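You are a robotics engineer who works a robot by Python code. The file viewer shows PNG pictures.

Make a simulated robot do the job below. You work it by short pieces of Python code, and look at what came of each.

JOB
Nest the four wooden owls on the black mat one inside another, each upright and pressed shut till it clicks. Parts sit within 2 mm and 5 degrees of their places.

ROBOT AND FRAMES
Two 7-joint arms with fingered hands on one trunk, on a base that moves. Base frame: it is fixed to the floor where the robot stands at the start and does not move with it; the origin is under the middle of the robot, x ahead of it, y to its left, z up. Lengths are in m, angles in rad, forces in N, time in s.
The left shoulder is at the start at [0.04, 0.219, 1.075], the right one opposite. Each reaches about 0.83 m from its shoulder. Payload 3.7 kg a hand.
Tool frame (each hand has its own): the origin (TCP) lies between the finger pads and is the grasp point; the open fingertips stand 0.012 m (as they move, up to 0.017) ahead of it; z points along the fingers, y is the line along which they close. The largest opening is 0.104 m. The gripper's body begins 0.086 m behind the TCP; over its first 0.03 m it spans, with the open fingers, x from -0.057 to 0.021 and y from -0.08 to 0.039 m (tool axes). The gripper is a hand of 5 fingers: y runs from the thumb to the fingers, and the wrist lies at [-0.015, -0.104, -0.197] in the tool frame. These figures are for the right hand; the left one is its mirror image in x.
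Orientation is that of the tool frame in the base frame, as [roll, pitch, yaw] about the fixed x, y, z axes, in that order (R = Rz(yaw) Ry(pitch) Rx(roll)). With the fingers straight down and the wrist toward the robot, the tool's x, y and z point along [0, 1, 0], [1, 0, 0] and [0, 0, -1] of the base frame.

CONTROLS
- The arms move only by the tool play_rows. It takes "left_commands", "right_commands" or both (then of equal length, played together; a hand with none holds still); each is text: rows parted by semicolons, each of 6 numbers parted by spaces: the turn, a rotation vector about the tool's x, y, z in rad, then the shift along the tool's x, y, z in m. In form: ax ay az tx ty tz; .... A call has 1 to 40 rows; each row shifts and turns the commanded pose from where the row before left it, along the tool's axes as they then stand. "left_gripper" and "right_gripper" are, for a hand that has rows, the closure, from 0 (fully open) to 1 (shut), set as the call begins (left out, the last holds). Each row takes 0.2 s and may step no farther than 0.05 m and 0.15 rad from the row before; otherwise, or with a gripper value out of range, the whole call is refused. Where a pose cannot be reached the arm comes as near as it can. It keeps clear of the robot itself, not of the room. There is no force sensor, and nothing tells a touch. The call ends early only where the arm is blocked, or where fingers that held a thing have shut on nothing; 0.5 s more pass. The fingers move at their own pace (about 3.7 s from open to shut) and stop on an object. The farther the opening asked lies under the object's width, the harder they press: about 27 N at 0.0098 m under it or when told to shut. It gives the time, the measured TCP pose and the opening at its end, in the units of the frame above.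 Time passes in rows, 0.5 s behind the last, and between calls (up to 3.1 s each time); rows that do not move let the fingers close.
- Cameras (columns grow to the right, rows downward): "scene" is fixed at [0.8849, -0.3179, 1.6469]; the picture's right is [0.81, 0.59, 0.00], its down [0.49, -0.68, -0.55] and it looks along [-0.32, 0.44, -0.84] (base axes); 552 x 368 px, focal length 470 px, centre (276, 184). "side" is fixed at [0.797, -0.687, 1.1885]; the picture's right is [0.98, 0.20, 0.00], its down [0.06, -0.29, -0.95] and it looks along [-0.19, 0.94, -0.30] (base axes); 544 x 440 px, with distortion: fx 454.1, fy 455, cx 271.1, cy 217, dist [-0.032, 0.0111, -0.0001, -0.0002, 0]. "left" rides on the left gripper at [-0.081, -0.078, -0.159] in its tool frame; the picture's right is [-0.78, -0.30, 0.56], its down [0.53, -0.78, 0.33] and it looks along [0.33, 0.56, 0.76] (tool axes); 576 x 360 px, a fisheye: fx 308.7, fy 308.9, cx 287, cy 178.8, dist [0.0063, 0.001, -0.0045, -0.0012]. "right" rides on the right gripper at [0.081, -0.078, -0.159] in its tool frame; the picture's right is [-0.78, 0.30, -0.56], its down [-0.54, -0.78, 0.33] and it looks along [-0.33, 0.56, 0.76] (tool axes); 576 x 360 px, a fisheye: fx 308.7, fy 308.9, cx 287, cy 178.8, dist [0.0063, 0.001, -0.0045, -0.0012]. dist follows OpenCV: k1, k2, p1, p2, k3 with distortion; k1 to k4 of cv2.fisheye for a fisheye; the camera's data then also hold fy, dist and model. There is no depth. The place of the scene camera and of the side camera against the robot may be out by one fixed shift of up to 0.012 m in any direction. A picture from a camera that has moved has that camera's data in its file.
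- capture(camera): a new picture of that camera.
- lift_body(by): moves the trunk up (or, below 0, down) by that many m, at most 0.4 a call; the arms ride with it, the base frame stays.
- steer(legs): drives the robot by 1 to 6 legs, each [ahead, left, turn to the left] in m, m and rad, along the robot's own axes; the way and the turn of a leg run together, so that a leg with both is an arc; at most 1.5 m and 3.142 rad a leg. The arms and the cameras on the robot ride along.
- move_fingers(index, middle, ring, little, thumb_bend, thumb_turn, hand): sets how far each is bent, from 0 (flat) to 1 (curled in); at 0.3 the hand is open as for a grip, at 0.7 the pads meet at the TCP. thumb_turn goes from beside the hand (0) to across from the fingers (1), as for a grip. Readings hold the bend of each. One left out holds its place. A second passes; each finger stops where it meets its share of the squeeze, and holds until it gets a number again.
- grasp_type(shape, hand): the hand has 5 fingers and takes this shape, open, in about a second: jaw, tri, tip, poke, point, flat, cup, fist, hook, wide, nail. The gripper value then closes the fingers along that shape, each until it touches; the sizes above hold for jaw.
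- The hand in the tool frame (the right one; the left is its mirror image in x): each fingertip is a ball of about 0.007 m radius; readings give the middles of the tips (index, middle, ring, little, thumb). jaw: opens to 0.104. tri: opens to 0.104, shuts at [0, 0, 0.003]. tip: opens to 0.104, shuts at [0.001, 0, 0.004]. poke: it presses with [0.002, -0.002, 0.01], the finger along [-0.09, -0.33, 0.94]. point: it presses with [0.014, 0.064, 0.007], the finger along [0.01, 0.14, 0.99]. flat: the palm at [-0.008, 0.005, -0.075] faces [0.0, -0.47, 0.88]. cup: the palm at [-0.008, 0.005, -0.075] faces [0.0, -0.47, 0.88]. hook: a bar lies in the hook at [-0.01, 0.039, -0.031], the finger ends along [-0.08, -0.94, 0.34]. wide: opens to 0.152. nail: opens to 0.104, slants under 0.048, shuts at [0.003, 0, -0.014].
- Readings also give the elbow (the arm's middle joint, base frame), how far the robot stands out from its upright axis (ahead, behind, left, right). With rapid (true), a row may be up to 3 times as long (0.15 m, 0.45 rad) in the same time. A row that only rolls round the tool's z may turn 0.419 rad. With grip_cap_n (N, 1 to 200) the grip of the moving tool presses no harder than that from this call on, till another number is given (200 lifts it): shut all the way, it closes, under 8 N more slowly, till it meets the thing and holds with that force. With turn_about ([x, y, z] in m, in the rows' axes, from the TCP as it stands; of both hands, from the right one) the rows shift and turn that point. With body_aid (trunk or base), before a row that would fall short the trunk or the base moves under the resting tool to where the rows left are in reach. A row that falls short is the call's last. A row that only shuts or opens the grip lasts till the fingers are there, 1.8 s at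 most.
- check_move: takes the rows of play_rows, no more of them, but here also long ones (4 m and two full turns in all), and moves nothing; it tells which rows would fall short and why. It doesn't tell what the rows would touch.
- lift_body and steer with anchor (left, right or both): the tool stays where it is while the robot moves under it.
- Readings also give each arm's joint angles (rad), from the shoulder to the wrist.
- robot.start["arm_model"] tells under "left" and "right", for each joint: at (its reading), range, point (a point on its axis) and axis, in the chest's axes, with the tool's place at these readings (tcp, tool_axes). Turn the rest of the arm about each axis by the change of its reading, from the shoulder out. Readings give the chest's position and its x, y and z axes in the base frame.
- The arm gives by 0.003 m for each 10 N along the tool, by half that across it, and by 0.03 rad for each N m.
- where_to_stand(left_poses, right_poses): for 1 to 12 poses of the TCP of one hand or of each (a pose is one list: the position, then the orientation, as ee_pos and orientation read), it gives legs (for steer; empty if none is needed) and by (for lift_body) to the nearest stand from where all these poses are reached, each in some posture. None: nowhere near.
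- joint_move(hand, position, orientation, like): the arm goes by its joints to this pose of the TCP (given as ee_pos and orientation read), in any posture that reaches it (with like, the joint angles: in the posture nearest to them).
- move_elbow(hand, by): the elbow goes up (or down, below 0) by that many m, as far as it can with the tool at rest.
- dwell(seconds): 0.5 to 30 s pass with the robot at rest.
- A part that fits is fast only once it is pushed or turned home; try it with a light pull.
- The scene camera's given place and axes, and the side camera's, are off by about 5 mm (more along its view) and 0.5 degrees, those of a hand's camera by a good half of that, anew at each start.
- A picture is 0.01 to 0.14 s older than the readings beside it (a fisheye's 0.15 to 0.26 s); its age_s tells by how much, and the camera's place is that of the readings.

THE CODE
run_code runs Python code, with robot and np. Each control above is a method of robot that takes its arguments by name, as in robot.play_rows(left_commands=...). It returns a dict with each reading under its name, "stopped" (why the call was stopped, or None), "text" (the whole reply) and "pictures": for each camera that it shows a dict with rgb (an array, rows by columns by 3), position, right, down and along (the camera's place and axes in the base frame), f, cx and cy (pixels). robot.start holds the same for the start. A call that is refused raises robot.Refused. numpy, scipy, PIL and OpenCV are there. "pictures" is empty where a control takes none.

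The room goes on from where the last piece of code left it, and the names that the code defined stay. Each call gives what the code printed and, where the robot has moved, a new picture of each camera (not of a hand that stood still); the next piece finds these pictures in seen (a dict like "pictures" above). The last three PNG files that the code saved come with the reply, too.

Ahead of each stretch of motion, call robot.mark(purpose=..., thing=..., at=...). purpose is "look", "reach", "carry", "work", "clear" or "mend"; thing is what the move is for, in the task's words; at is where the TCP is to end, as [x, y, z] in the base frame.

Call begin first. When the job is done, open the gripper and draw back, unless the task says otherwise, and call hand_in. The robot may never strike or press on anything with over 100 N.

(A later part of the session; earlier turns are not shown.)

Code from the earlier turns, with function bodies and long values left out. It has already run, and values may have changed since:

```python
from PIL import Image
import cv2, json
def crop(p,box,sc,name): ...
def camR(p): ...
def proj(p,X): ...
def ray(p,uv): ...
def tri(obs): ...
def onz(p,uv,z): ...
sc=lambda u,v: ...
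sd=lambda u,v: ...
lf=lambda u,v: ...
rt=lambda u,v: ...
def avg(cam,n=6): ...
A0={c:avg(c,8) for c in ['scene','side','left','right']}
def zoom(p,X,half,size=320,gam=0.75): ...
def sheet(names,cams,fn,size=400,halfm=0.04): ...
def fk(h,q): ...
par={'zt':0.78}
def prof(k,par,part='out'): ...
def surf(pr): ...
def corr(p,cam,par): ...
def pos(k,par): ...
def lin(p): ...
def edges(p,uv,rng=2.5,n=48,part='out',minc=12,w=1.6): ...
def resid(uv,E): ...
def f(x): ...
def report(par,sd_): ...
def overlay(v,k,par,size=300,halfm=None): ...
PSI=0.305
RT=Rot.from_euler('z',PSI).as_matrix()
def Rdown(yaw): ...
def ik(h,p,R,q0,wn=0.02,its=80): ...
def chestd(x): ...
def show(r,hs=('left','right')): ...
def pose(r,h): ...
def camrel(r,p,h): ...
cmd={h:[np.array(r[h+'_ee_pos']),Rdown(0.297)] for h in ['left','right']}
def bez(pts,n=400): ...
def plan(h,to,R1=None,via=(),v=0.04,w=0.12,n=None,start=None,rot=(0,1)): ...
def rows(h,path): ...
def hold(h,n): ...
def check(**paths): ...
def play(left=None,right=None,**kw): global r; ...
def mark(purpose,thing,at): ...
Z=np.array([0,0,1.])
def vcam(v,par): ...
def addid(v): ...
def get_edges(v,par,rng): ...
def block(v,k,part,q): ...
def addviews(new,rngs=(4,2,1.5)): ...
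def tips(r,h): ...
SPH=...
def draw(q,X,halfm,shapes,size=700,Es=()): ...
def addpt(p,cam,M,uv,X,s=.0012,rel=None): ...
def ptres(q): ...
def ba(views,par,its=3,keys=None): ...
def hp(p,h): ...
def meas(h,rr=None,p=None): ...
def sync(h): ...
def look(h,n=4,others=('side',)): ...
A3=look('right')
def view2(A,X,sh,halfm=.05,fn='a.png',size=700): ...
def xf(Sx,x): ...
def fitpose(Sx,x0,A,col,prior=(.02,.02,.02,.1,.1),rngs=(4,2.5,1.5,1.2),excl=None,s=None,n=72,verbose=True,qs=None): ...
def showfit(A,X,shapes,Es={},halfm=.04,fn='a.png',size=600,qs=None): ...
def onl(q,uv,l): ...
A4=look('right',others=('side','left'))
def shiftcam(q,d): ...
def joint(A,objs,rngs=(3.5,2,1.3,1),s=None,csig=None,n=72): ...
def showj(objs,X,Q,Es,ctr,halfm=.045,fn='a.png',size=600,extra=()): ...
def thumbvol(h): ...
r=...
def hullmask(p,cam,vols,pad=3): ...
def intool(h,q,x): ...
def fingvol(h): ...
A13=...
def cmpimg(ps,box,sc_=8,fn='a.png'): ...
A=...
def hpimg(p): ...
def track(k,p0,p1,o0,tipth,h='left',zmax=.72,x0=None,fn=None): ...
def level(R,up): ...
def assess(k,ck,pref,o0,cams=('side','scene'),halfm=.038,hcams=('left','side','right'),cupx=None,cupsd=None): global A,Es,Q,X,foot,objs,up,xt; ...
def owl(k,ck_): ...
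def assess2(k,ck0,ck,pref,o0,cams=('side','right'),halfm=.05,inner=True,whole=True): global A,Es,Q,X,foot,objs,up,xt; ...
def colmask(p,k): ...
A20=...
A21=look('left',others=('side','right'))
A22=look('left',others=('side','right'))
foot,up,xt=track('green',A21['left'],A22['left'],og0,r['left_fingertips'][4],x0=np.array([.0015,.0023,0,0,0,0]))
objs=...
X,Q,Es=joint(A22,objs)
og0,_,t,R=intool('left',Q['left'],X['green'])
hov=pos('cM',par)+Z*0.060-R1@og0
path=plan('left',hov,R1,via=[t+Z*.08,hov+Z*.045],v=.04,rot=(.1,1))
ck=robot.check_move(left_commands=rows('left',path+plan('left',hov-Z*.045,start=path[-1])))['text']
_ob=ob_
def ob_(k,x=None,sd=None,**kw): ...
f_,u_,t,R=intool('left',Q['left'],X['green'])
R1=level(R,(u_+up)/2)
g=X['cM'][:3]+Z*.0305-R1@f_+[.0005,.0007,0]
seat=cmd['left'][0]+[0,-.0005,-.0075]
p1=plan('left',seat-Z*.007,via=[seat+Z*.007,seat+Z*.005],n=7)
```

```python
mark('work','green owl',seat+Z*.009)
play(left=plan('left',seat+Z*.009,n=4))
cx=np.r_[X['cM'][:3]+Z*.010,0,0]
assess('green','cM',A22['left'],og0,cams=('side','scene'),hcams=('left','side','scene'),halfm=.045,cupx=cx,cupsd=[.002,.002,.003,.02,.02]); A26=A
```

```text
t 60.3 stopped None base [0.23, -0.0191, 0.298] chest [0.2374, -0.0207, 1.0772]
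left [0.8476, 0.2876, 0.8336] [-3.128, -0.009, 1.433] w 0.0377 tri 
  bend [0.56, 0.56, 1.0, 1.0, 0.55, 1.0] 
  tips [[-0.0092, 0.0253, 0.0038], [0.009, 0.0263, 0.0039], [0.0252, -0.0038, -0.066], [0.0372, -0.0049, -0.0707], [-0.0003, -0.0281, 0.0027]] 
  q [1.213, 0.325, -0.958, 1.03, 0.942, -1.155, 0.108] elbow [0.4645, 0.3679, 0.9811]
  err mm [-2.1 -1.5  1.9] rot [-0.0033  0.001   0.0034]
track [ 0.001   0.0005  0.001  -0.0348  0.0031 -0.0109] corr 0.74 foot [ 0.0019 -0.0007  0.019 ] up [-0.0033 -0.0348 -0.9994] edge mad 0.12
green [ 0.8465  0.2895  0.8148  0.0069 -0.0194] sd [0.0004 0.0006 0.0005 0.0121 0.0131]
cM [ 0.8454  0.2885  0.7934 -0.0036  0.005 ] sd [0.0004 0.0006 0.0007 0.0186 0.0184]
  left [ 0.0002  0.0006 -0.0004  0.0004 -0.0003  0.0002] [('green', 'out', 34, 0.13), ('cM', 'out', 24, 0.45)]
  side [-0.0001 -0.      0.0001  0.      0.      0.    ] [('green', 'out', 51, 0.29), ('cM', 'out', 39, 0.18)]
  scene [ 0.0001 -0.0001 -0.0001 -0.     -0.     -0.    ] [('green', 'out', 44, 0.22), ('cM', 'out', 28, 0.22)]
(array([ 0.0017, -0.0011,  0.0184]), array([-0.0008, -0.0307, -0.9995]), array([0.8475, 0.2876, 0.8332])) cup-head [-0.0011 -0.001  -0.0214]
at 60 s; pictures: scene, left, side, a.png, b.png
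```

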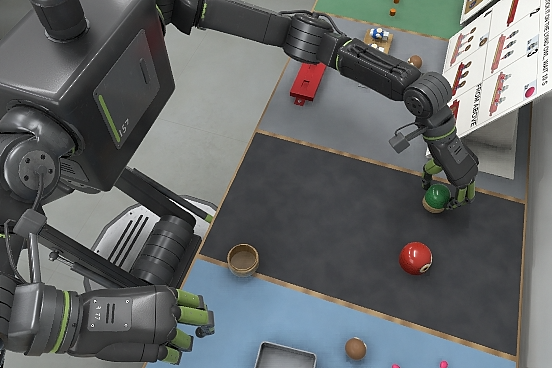

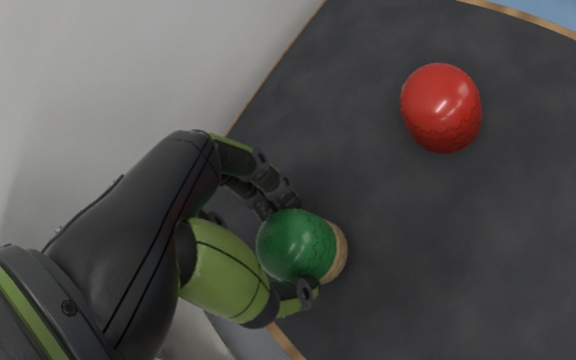

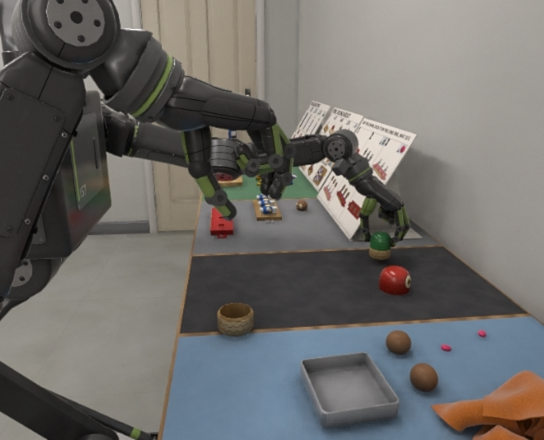

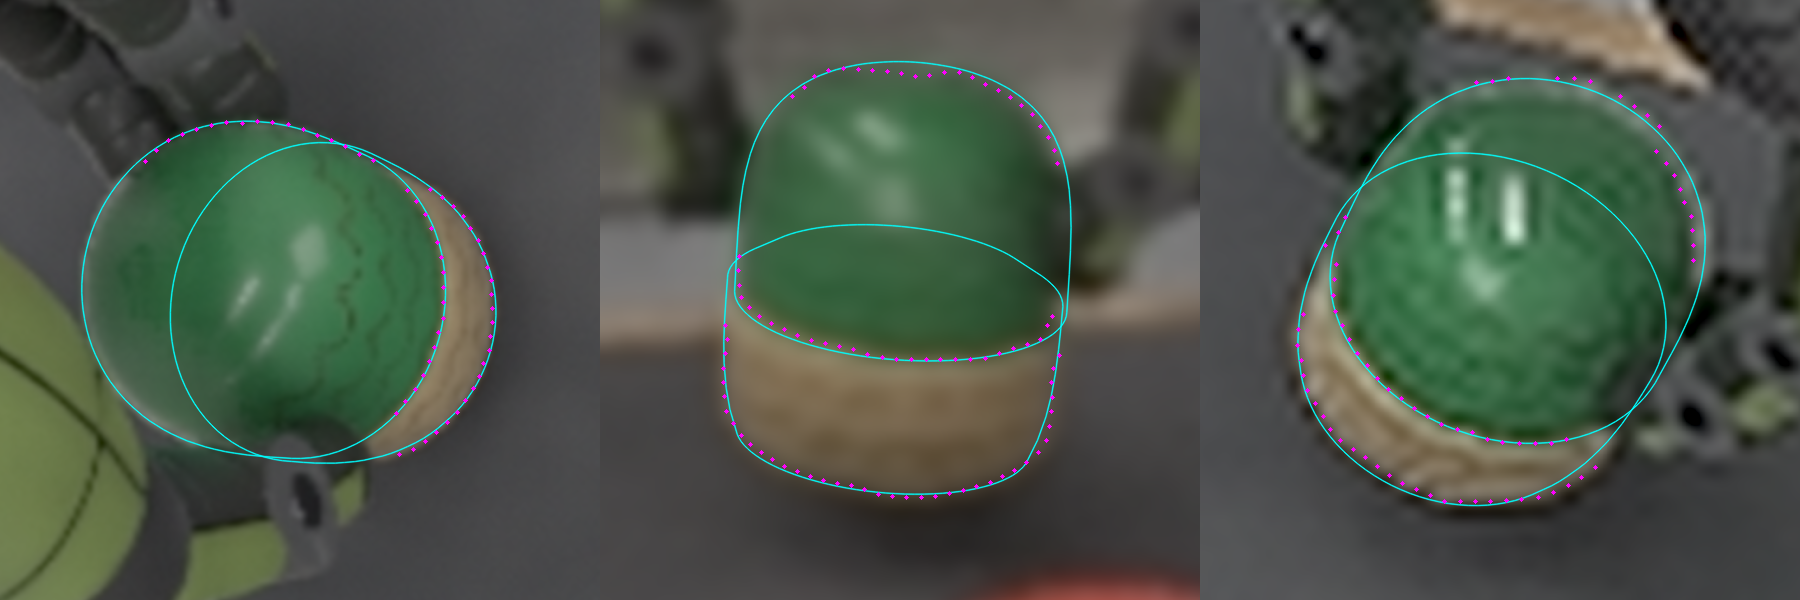

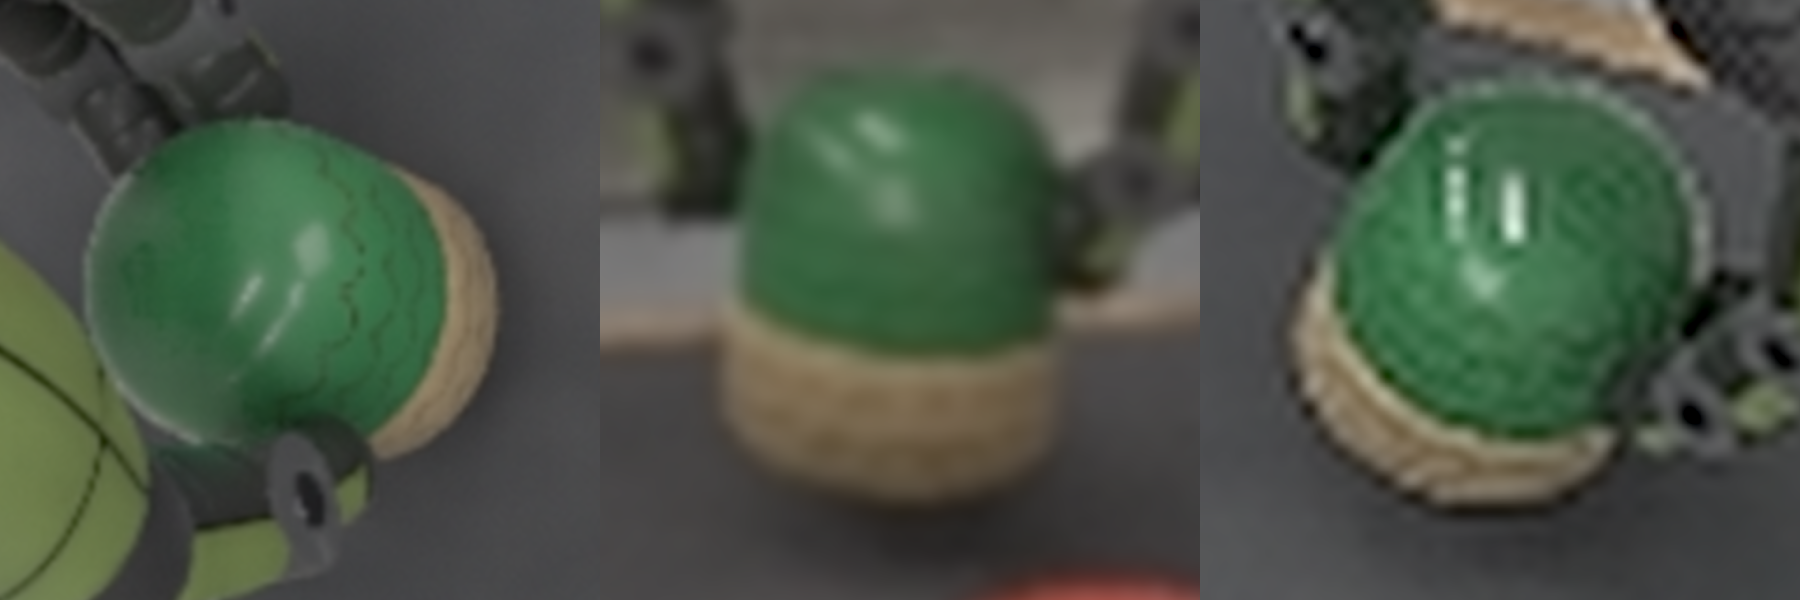

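```python
f_,u_,t,R=intool('left',Q['left'],X['green']); cmd['left']=[t,R]
addviews([dict(cam='left',p=A20['left'],objs=['cL','green'],s=.6),dict(cam='left',p=A21['left'],objs=['cL','green'],s=.6)],(3,1.5,1.2))
R1=level(Rdown(PSI+np.radians(-45)),(u_+up)/2)
hov=pos('cL',par)+Z*(0.046+.022)-R1@f_
path=plan('left',hov,R1,via=[t+Z*.07,hov+Z*.04],v=.04,rot=(.1,1))
print('red clearance',min(np.linalg.norm((p[0]-pos('red',par))[:2]) for p in path))
ck=robot.check_move(left_commands=rows('left',path+plan('left',hov-Z*.045,start=path[-1])))['text']; print(ck,len(path))
if ck.startswith('every row'):
    mark('carry','green owl',hov-Z*.043)
    play(left=path)
    assess2('green','cM','cL',A22['left'],og0,halfm=.065); A27=A
```

```text
zt zt=0.7810(0.0004)
yellow x=0.6404(0.0003) y=0.2935(0.0004) R=0.0175(0.0001) H=0.0265(0.0008) n=4.1642(0.4072) m=3.3614(0.5919)
green x=0.6259(0.0003) y=0.0494(0.0003) R=0.0236(0.0001) H=0.0338(0.0010) n=3.9703(0.2767) m=2.6136(0.4722)
red x=0.8718(0.0004) y=0.1564(0.0004) R=0.0294(0.0001) H=0.0426(0.0007) n=4.4931(0.2922) m=2.7399(0.4032)
blue x=0.9945(0.0004) y=0.0722(0.0004) R=0.0112(0.0001) H=0.0132(0.0022) hs=0.0152(0.0020) n=3.0811(0.6264) m=2.4042(0.6544) a=0.1863(0.0233) k=3.2200(0.6083)
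cS x=0.5336(0.0003) y=0.1437(0.0004) R=0.0178(0.0001) hs=0.0160(0.0005) lip=0.0035(0.0005) dl=0.0041(0.0007) di=0.0051(0.0002) a=0.1864(0.0249) k=3.4329(0.5393)
cM x=0.8480(0.0004) y=0.2907(0.0004) R=0.0238(0.0001) hs=0.0230(0.0004) lip=0.0030(0.0004) dl=0.0043(0.0007) di=0.0052(0.0002) a=0.1329(0.0123) k=4.0469(0.5153)
cL x=0.6047(0.0003) y=-0.0452(0.0003) R=0.0295(0.0001) hs=0.0270(0.0003) lip=0.0046(0.0002) dl=0.0040(0.0003) di=0.0045(0.0001) a=0.0327(0.0042) k=3.3600(0.6398)
scene 0=-0.0074(0.0020) 1=0.0009(0.0019) 2=0.0157(0.0009) 3=0.0043(0.0020) 4=0.0056(0.0021) 5=-0.0029(0.0010) b=-0.0481(0.0405)
side 0=-0.0025(0.0012) 1=0.0048(0.0009) 2=0.0045(0.0008) 3=-0.0044(0.0011) 4=-0.0005(0.0013) 5=-0.0003(0.0008) b=0.0368(0.0414)
left 0=0.0003(0.0004) 1=-0.0033(0.0004) 2=0.0031(0.0004) 3=0.0002(0.0012) 4=-0.0008(0.0011) 5=-0.0042(0.0010) b=-0.1164(0.0439)
right 0=0.0000(0.0004) 1=0.0001(0.0004) 2=0.0038(0.0005) 3=-0.0039(0.0014) 4=-0.0000(0.0015) 5=-0.0042(0.0011) b=-0.0018(0.0399)
v12 0=-0.0000(0.0003) 1=-0.0012(0.0003) 2=0.0013(0.0003) 3=0.0016(0.0012) 4=-0.0009(0.0013) 5=-0.0019(0.0012)
v13 0=-0.0009(0.0003) 1=-0.0002(0.0003) 2=-0.0018(0.0003) 3=-0.0011(0.0012) 4=-0.0011(0.0013) 5=0.0003(0.0011)
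[0.13, 0.17, 0.19, 0.25, 0.17, 0.19, 0.18, 0.13, 0.23, 0.19, 0.38, 0.27, 0.18, 0.15, 0.16, 0.17]
red clearance 0.09784795988131895
every row is in reach
left fingertips at the last pose, as now bent (base frame): [[0.625, -0.066, 0.818], [0.634, -0.051, 0.817], [0.617, -0.024, 0.888], [0.622, -0.013, 0.893], [0.582, -0.034, 0.82]] 17
t 63.9 stopped None base [0.23, -0.0191, 0.298] chest [0.2364, -0.0222, 1.0783]
left [0.6071, -0.0493, 0.8681] [-3.11, 0.002, 1.097] w 0.0381 tri 
  bend [0.56, 0.56, 1.0, 1.0, 0.55, 1.0] 
  tips [[-0.0092, 0.0253, 0.0038], [0.009, 0.0263, 0.0039], [0.0252, -0.0038, -0.066], [0.0372, -0.0049, -0.0707], [0.0001, -0.029, 0.0027]] 
  q [1.121, 0.03, -1.23, 1.986, 0.73, -1.662, 0.888] elbow [0.4898, 0.2745, 0.9475]
  err mm [ 1.7 -1.9  0.7] rot [-0.0005 -0.0011  0.0066]
track [ 0.0009  0.0001  0.0003 -0.0127  0.0046  0.0044] corr 0.66 foot [ 0.0018 -0.0014  0.0183] up [-0.0045 -0.0128 -0.9999] edge mad 0.36
green [ 0.6042 -0.0458  0.8506  0.0314  0.0157] sd [0.0004 0.0005 0.0003 0.0084 0.0085]
cL [ 0.605  -0.0457  0.781   0.0002 -0.0003] sd [0.0004 0.0005 0.0002 0.001  0.001 ]
  left [-0.0001  0.0006 -0.0011  0.0006  0.0005  0.0003] [('green', 'out', 41, 0.28), ('cL', 'out', 33, 0.23), ('cL', 'in', 37, 0.24)]
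  side [ 0.0001  0.      0.      0.      0.     -0.    ] [('green', 'out', 43, 0.14), ('cL', 'out', 48, 0.28), ('cL', 'in', 45, 0.11)]
  right [-0.0001 -0.0003  0.0006 -0.0009  0.0003  0.    ] [('green', 'out', 44, 0.29), ('cL', 'out', 32, 0.43), ('cL', 'in', 41, 0.11)]
(array([ 0.0001, -0.0022,  0.017 ]), array([-0.0208, -0.0015, -0.9998]), array([ 0.6066, -0.0472,  0.8676])) cup-head [ 0.0007  0.0001 -0.0696]
at 64 s; pictures: scene, left, side, a.png, b.png
```

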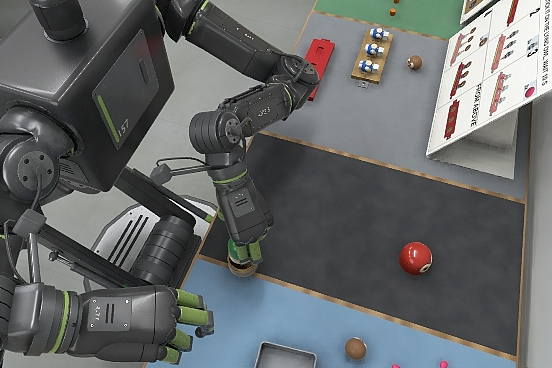

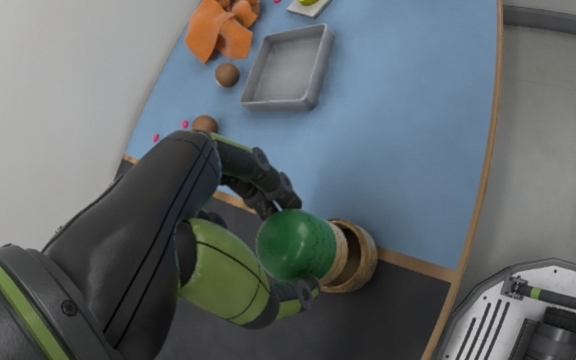

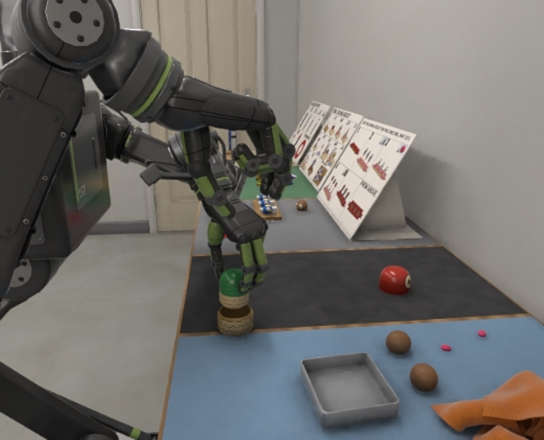

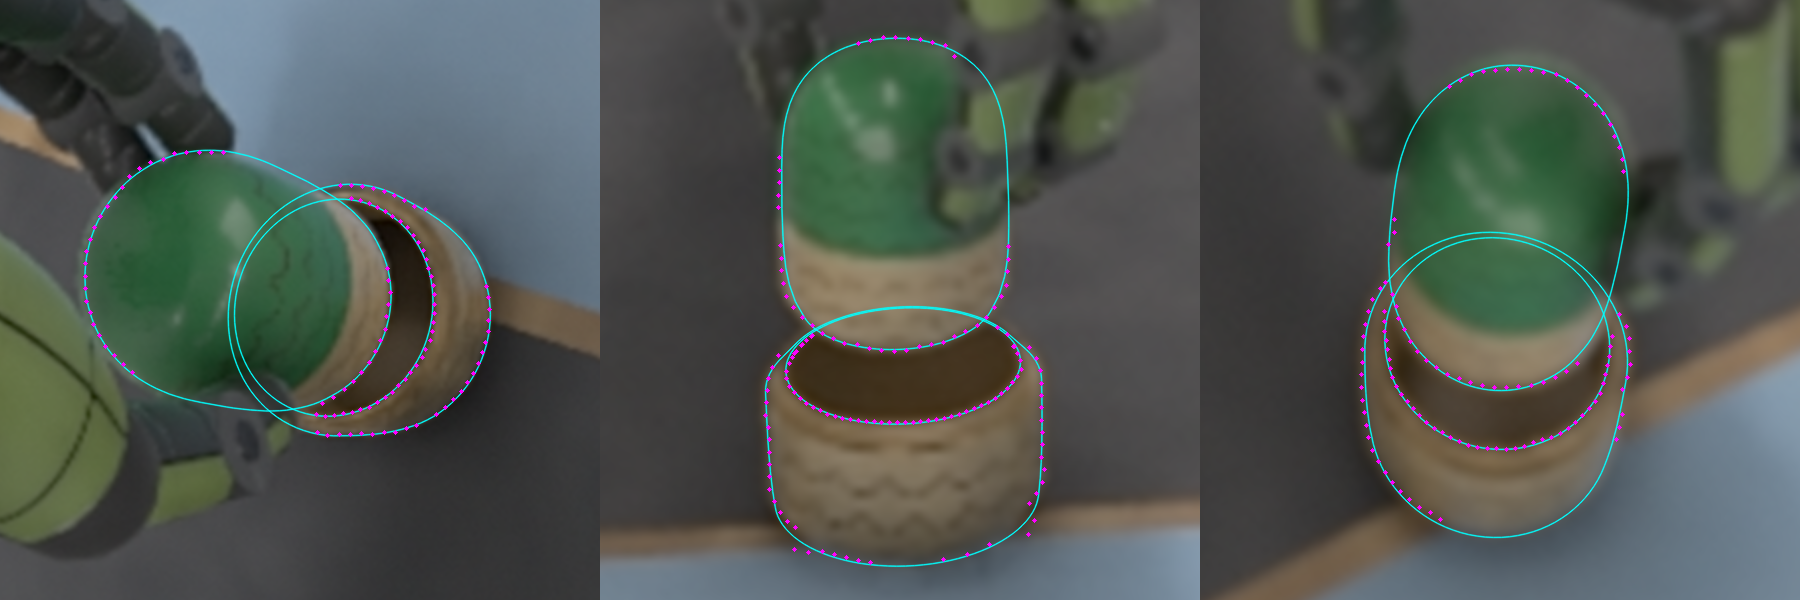

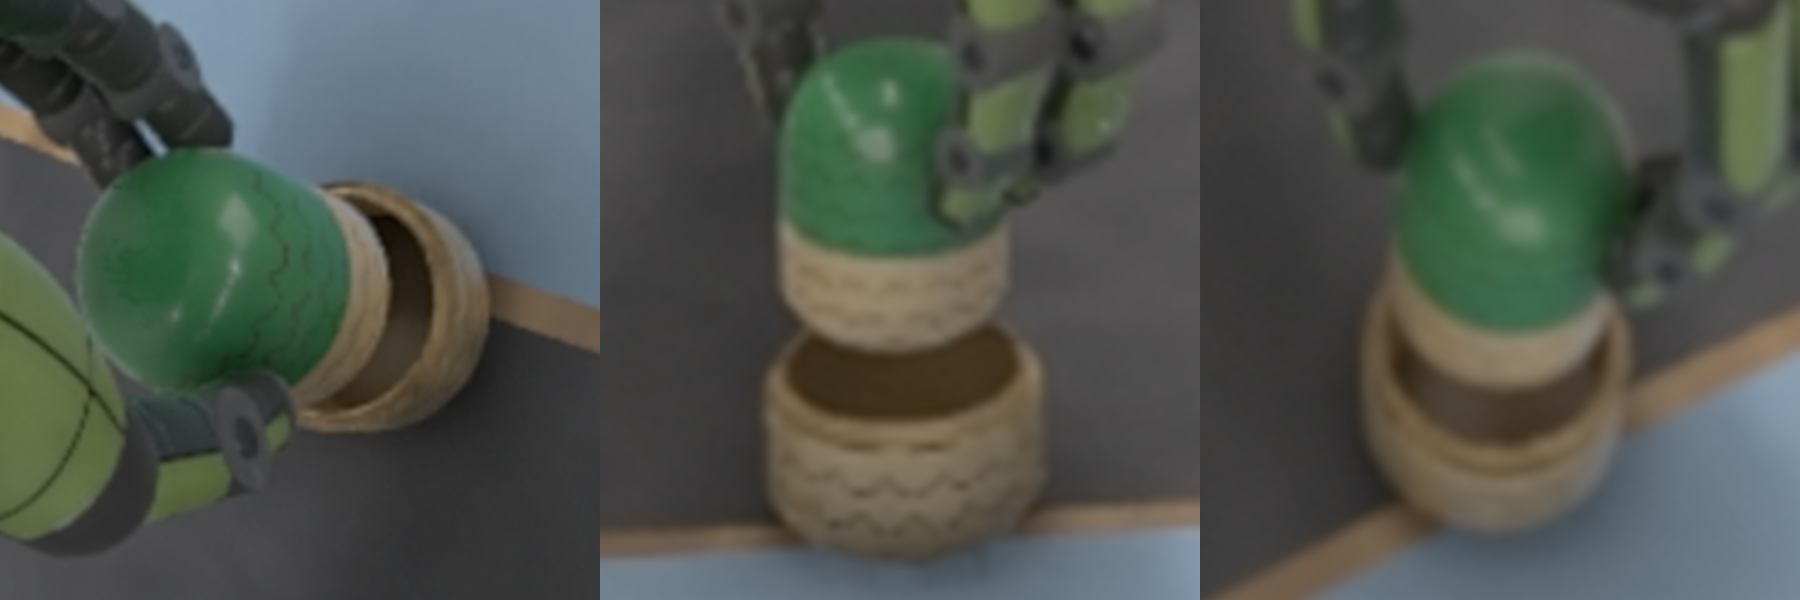

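```python
f_,u_,t,R=intool('left',Q['left'],X['green']); cmd['left']=[t,R]
R1=level(R,(u_+up)/2)
g=X['cL'][:3]+Z*.0258-R1@f_
print(g-t)
play(left=plan('left',g,R1,via=[g+Z*.042,g+Z*.03],n=7,rot=(0,.45)))
A28=look('left',others=('side','right'))
def nested(A,k,ck,z,fr=(),frc={}):
    global X,Q,Es,objs
    lipv=surf(np.array([[par[ck+'.R']-.002,0],[par[ck+'.R']-.002,par[ck+'.hs']-.004]]))+pos(ck,par)
    objs={k:ob_(k,np.r_[pos(ck,par)+Z*z,0,0],[.002,.002,.002,.02,.02],front=list(fr)+[lipv],frontc=frc),ck:ob_(ck,front=[k]+list(fr),frontc=frc)}
    X,Q,Es=joint(A,objs); print('cup-owl',X[ck][:3]-X[k][:3])
    showj(objs,X,Q,Es,pos(ck,par)+Z*.03,halfm=.047); showfit(A,pos(ck,par)+Z*.03,[],halfm=.047,fn='b.png')
nested(A28,'green','cL',.0255,[thumbvol('left')],{c:fingvol('left') for c in ['side','right']})
```

```text
[ 0.0005  0.0005 -0.0438]
t 65.8 stopped None base [0.23, -0.0191, 0.298] chest [0.2367, -0.0214, 1.0788]
left [0.6071, -0.0479, 0.825] [-3.132, 0.011, 1.095] w 0.0383 tri 
  bend [0.56, 0.56, 1.0, 1.0, 0.55, 1.0] 
  tips [[-0.0092, 0.0253, 0.0038], [0.009, 0.0263, 0.0039], [0.0252, -0.0038, -0.066], [0.0372, -0.0049, -0.0707], [0.0001, -0.029, 0.0027]] 
  q [1.045, 0.082, -1.316, 1.984, 0.634, -1.548, 0.892] elbow [0.473, 0.2895, 0.925]
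  err mm [-0.  -1.2  1.2] rot [ 0.0026  0.0014 -0.0019]
green [ 0.6042 -0.046   0.8066  0.0049 -0.0021] sd [0.0005 0.0006 0.0005 0.0195 0.0195]
cL [ 0.605  -0.0448  0.7811  0.0001  0.    ] sd [0.0004 0.0005 0.0002 0.001  0.001 ]
  left [-0.0008 -0.0003 -0.001  -0.0005  0.0011  0.    ] [('green', 'out', 26, 0.27), ('cL', 'out', 23, 0.16)]
  side [ 0.0001 -0.0001 -0.0003 -0.     -0.     -0.    ] [('green', 'out', 15, 0.37), ('cL', 'out', 34, 0.24)]
  right [ 0.0004  0.0006  0.0009  0.0019 -0.0009 -0.0002] [('green', 'out', 21, 0.19), ('cL', 'out', 19, 0.4)]
cup-owl [ 0.0008  0.0012 -0.0256]
at 66 s; pictures: scene, left, side, a.png, b.png
```

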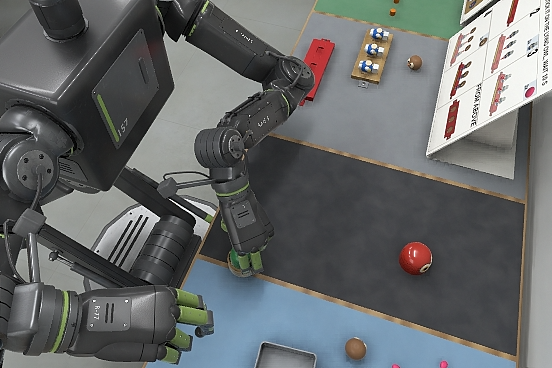

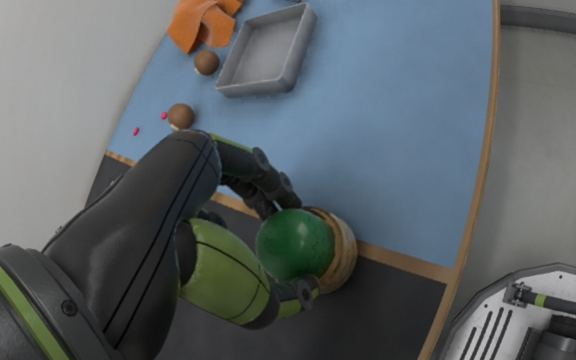

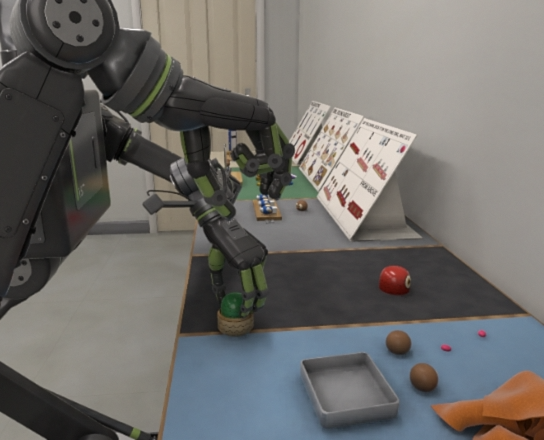

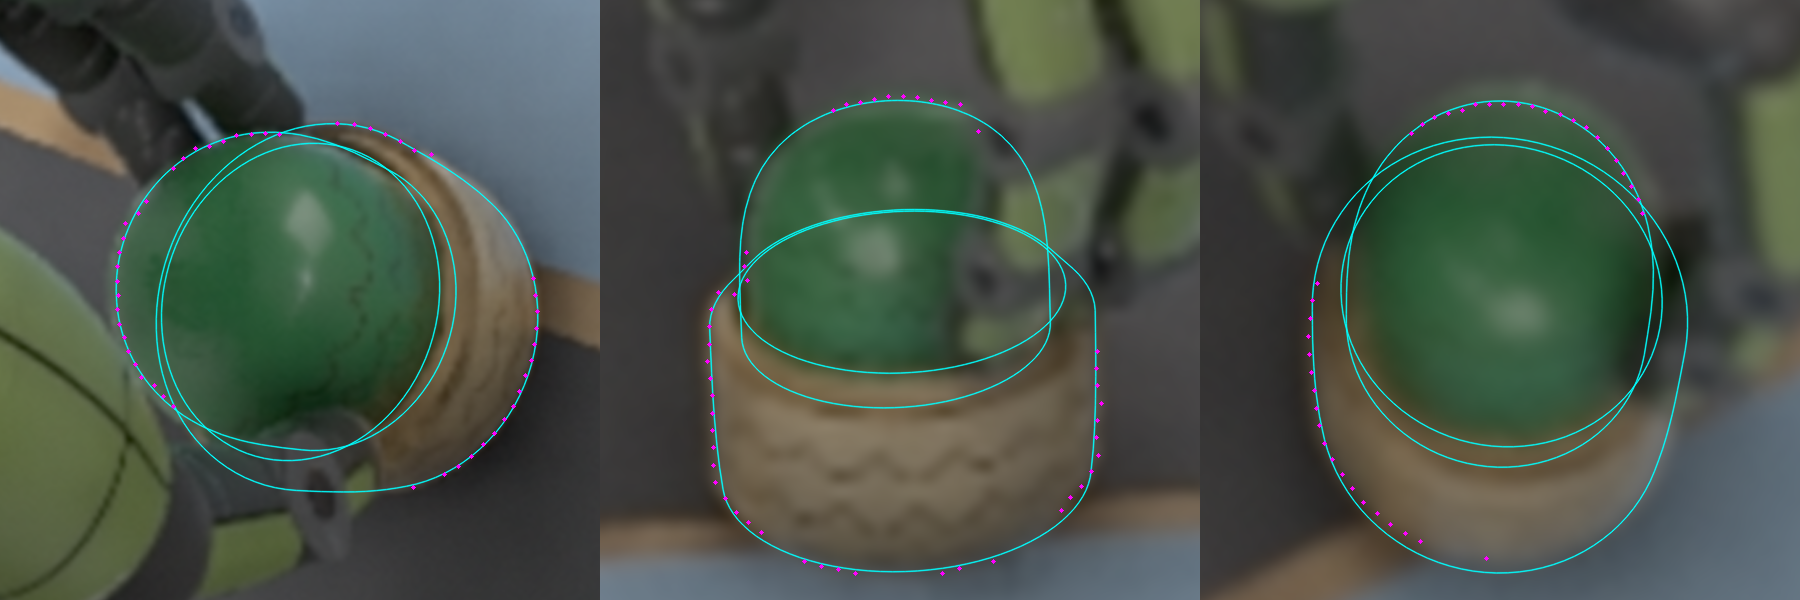

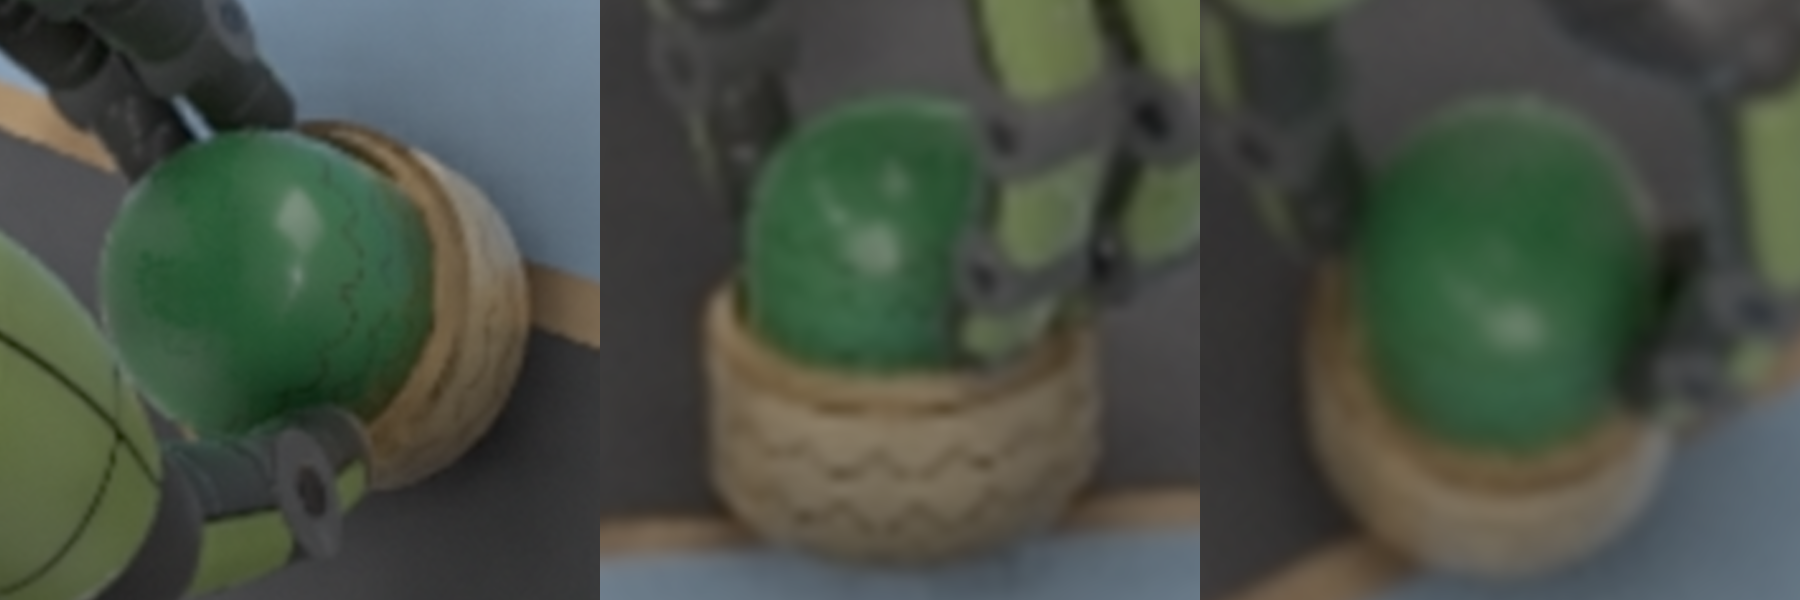

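```python
def unwrap(k,pcs,zr):
    pr=prof(k,par); pr=pr[:-1] if k[0]=='c' else pr
    a=np.radians(np.arange(-180,180,.25))+PSI; z=np.linspace(zr,0,130); aa,zz=np.meshgrid(a,z); rr=np.interp(zz,pr[:,1],pr[:,0])
    L=np.stack([rr*np.cos(aa),rr*np.sin(aa),zz],-1).reshape(-1,3)+pos(k,par); sl=-np.gradient(rr,z,axis=0); N=np.stack([np.cos(aa),np.sin(aa),sl],-1).reshape(-1,3); out=[]
    for p,c in pcs:
        q=corr(p,c,par); u=proj(q,L).astype(np.float32).reshape(*aa.shape,2); im=cv2.remap(lin(p),u[...,0],u[...,1],cv2.INTER_CUBIC)
        im=im*(((q['position']-L)*N).sum(1)>0).reshape(aa.shape)[...,None]; im=(255*np.clip(im/200,0,1)**.8).astype(np.uint8); im[::3,::120]=(0,255,255); out.append(im)
    return np.vstack(out)
Image.fromarray(np.vstack([unwrap('red',[(A0['scene'],'scene'),(A0['side'],'side'),(A3['right'],'right'),(A4['right'],'right')],.04),unwrap('cL',[(A0['side'],'side'),(A0['scene'],'scene'),(A28['left'],'left'),(A13['left'],'left')],.027)])).save('a.png')
```

```text
at 66 s; pictures: a.png
```

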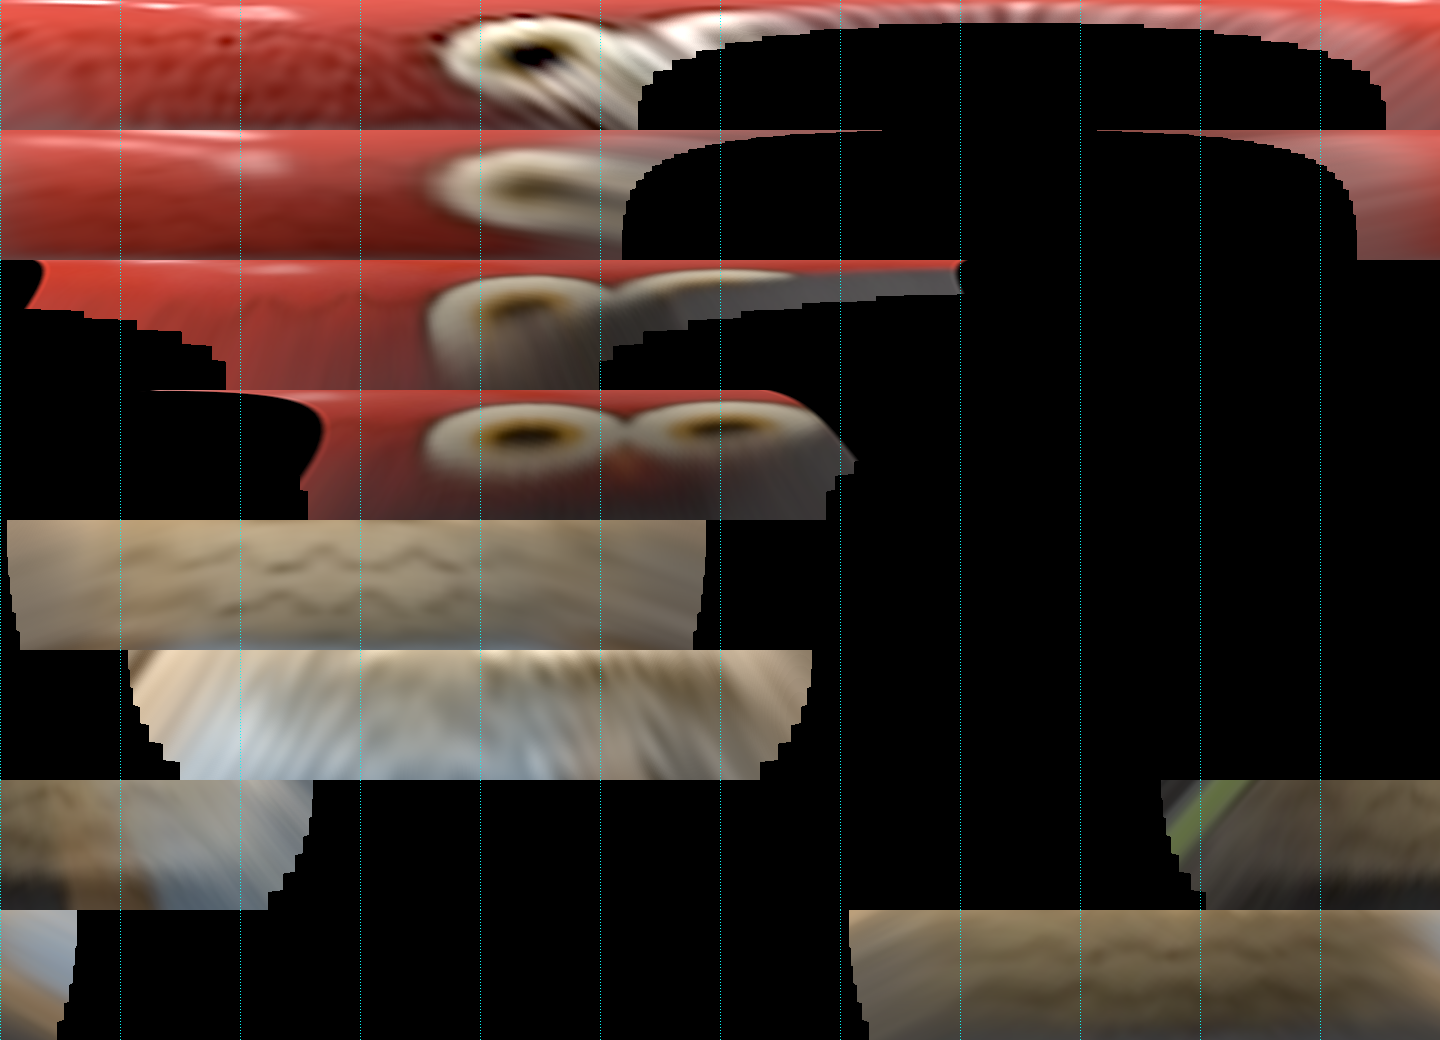

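```python
Rr=Rdown(PSI+np.radians(-28))
gr=np.array([0.0,-.0015,0.0215])
prer=pos('red',par)-Rr@gr+Z*.045
mark('clear','green owl',cmd['left'][0]+Z*.04)
play(left=hold('left',1),left_gripper=0.44)
sync('left')
path=plan('left',prer,Rr,via=[cmd['left'][0]+Z*.06,cmd['left'][0]+Z*.10,prer+Z*.07],v=.04,rot=(.1,1))
ck=robot.check_move(left_commands=rows('left',path+plan('left',prer-Z*.045,start=path[-1])))['text']; print(ck,len(path))
print([np.round(RT.T@(p[0]-cmd['left'][0]),3).tolist() for p in path[:5]])
if ck.startswith('every row'):
    mark('reach','head of the red owl',prer-Z*.045)
    play(left=path,left_gripper=0.28)
    A29=look('left',others=('side','right','scene'))
    t,R=meas('left')
    nested({c:A29[c] for c in ['side','scene','right']},'green','cL',.0255); cLx=X['cL'].copy()
    objs={'red':ob_('red',front=[thumbvol('left')])}
    X,Q,Es=joint({c:A29[c] for c in ['left','side','right']},objs)
    showj(objs,X,Q,Es,t-Z*.03,halfm=.07,fn='c.png',extra=[a+SPH*.007 for a in tips(r,'left')[[0,1,4]]])
    print(intool('left',Q['left'],X['red'])[:3])
```

```text
t 67.3 stopped None base [0.23, -0.0191, 0.298] chest [0.2371, -0.0213, 1.0788]
left [0.6078, -0.047, 0.8236] [-3.13, 0.011, 1.095] w 0.0582 tri 
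  bend [0.47, 0.48, 0.96, 0.97, 0.49, 1.0] 
  tips [[-0.0087, 0.0359, 0.0048], [0.0082, 0.0365, 0.0039], [0.0246, -0.0062, -0.0553], [0.0373, -0.0084, -0.0637], [0.0005, -0.0374, 0.0027]] 
  q [1.044, 0.082, -1.318, 1.984, 0.632, -1.546, 0.892] elbow [0.4735, 0.289, 0.9276]
  err mm [ 0.7 -0.3 -0.2] rot [ 0.0035  0.0032 -0.0019]
every row is in reach
left fingertips at the last pose, as now bent (base frame): [[0.907, 0.141, 0.797], [0.91, 0.158, 0.797], [0.872, 0.182, 0.857], [0.872, 0.194, 0.864], [0.837, 0.163, 0.798]] 15
[[0.0, 0.0, 0.005], [0.001, 0.0, 0.019], [0.007, 0.003, 0.04], [0.027, 0.01, 0.059], [0.056, 0.02, 0.07]]
t 70.7 stopped None base [0.23, -0.0191, 0.298] chest [0.2375, -0.022, 1.0791]
left [0.8748, 0.1561, 0.8458] [-3.135, 0.006, 1.385] w 0.0734 tri 
  bend [0.41, 0.42, 0.95, 0.96, 0.42, 0.99] 
  tips [[-0.0092, 0.0441, 0.0041], [0.008, 0.0436, 0.0027], [0.0254, -0.0068, -0.0543], [0.0365, -0.0094, -0.0623], [-0.0005, -0.0458, 0.0031]] 
  q [1.272, 0.065, -1.028, 0.922, 0.862, -1.15, 0.251] elbow [0.4999, 0.2945, 0.9934]
  err mm [ 1.5 -0.  -1.7] rot [-0.0047  0.0076 -0.0021]
green [ 0.6046 -0.0451  0.8068 -0.0004 -0.0024] sd [0.0004 0.0006 0.0005 0.0196 0.0195]
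cL [ 0.605  -0.045   0.7811  0.      0.    ] sd [0.0003 0.0004 0.0002 0.001  0.001 ]
  side [-0.     -0.     -0.0001 -0.     -0.      0.    ] [('green', 'out', 31, 0.05), ('cL', 'out', 37, 0.2), ('cL', 'in', 6, 0.58)]
  scene [-0. -0. -0. -0.  0.  0.] [('green', 'out', 25, 0.11), ('cL', 'out', 26, 0.2), ('cL', 'in', 11, 0.58)]
  right [-0.      0.0001 -0.0004 -0.0003  0.0001  0.    ] [('green', 'out', 24, 0.06), ('cL', 'out', 30, 0.29), ('cL', 'in', 5, 0.59)]
cup-owl [ 0.0004  0.0001 -0.0258]
red [0.8718 0.1563 0.781  0.     0.    ] sd [0.0004 0.0006 0.0002 0.001  0.001 ]
  left [-0.0002  0.0006  0.0001  0.0005  0.0002  0.0003] [('red', 'out', 63, 0.09)]
  side [ 0. -0. -0. -0. -0. -0.] [('red', 'out', 61, 0.07)]
  right [ 0.     -0.0004 -0.     -0.0009 -0.     -0.0008] [('red', 'out', 69, 0.11)]
(array([-0.0005, -0.0012,  0.0648]), array([-0.0044, -0.0053, -1.    ]), array([0.8735, 0.1568, 0.8458]))
at 71 s; pictures: scene, left, side, a.png, b.png, c.png
```

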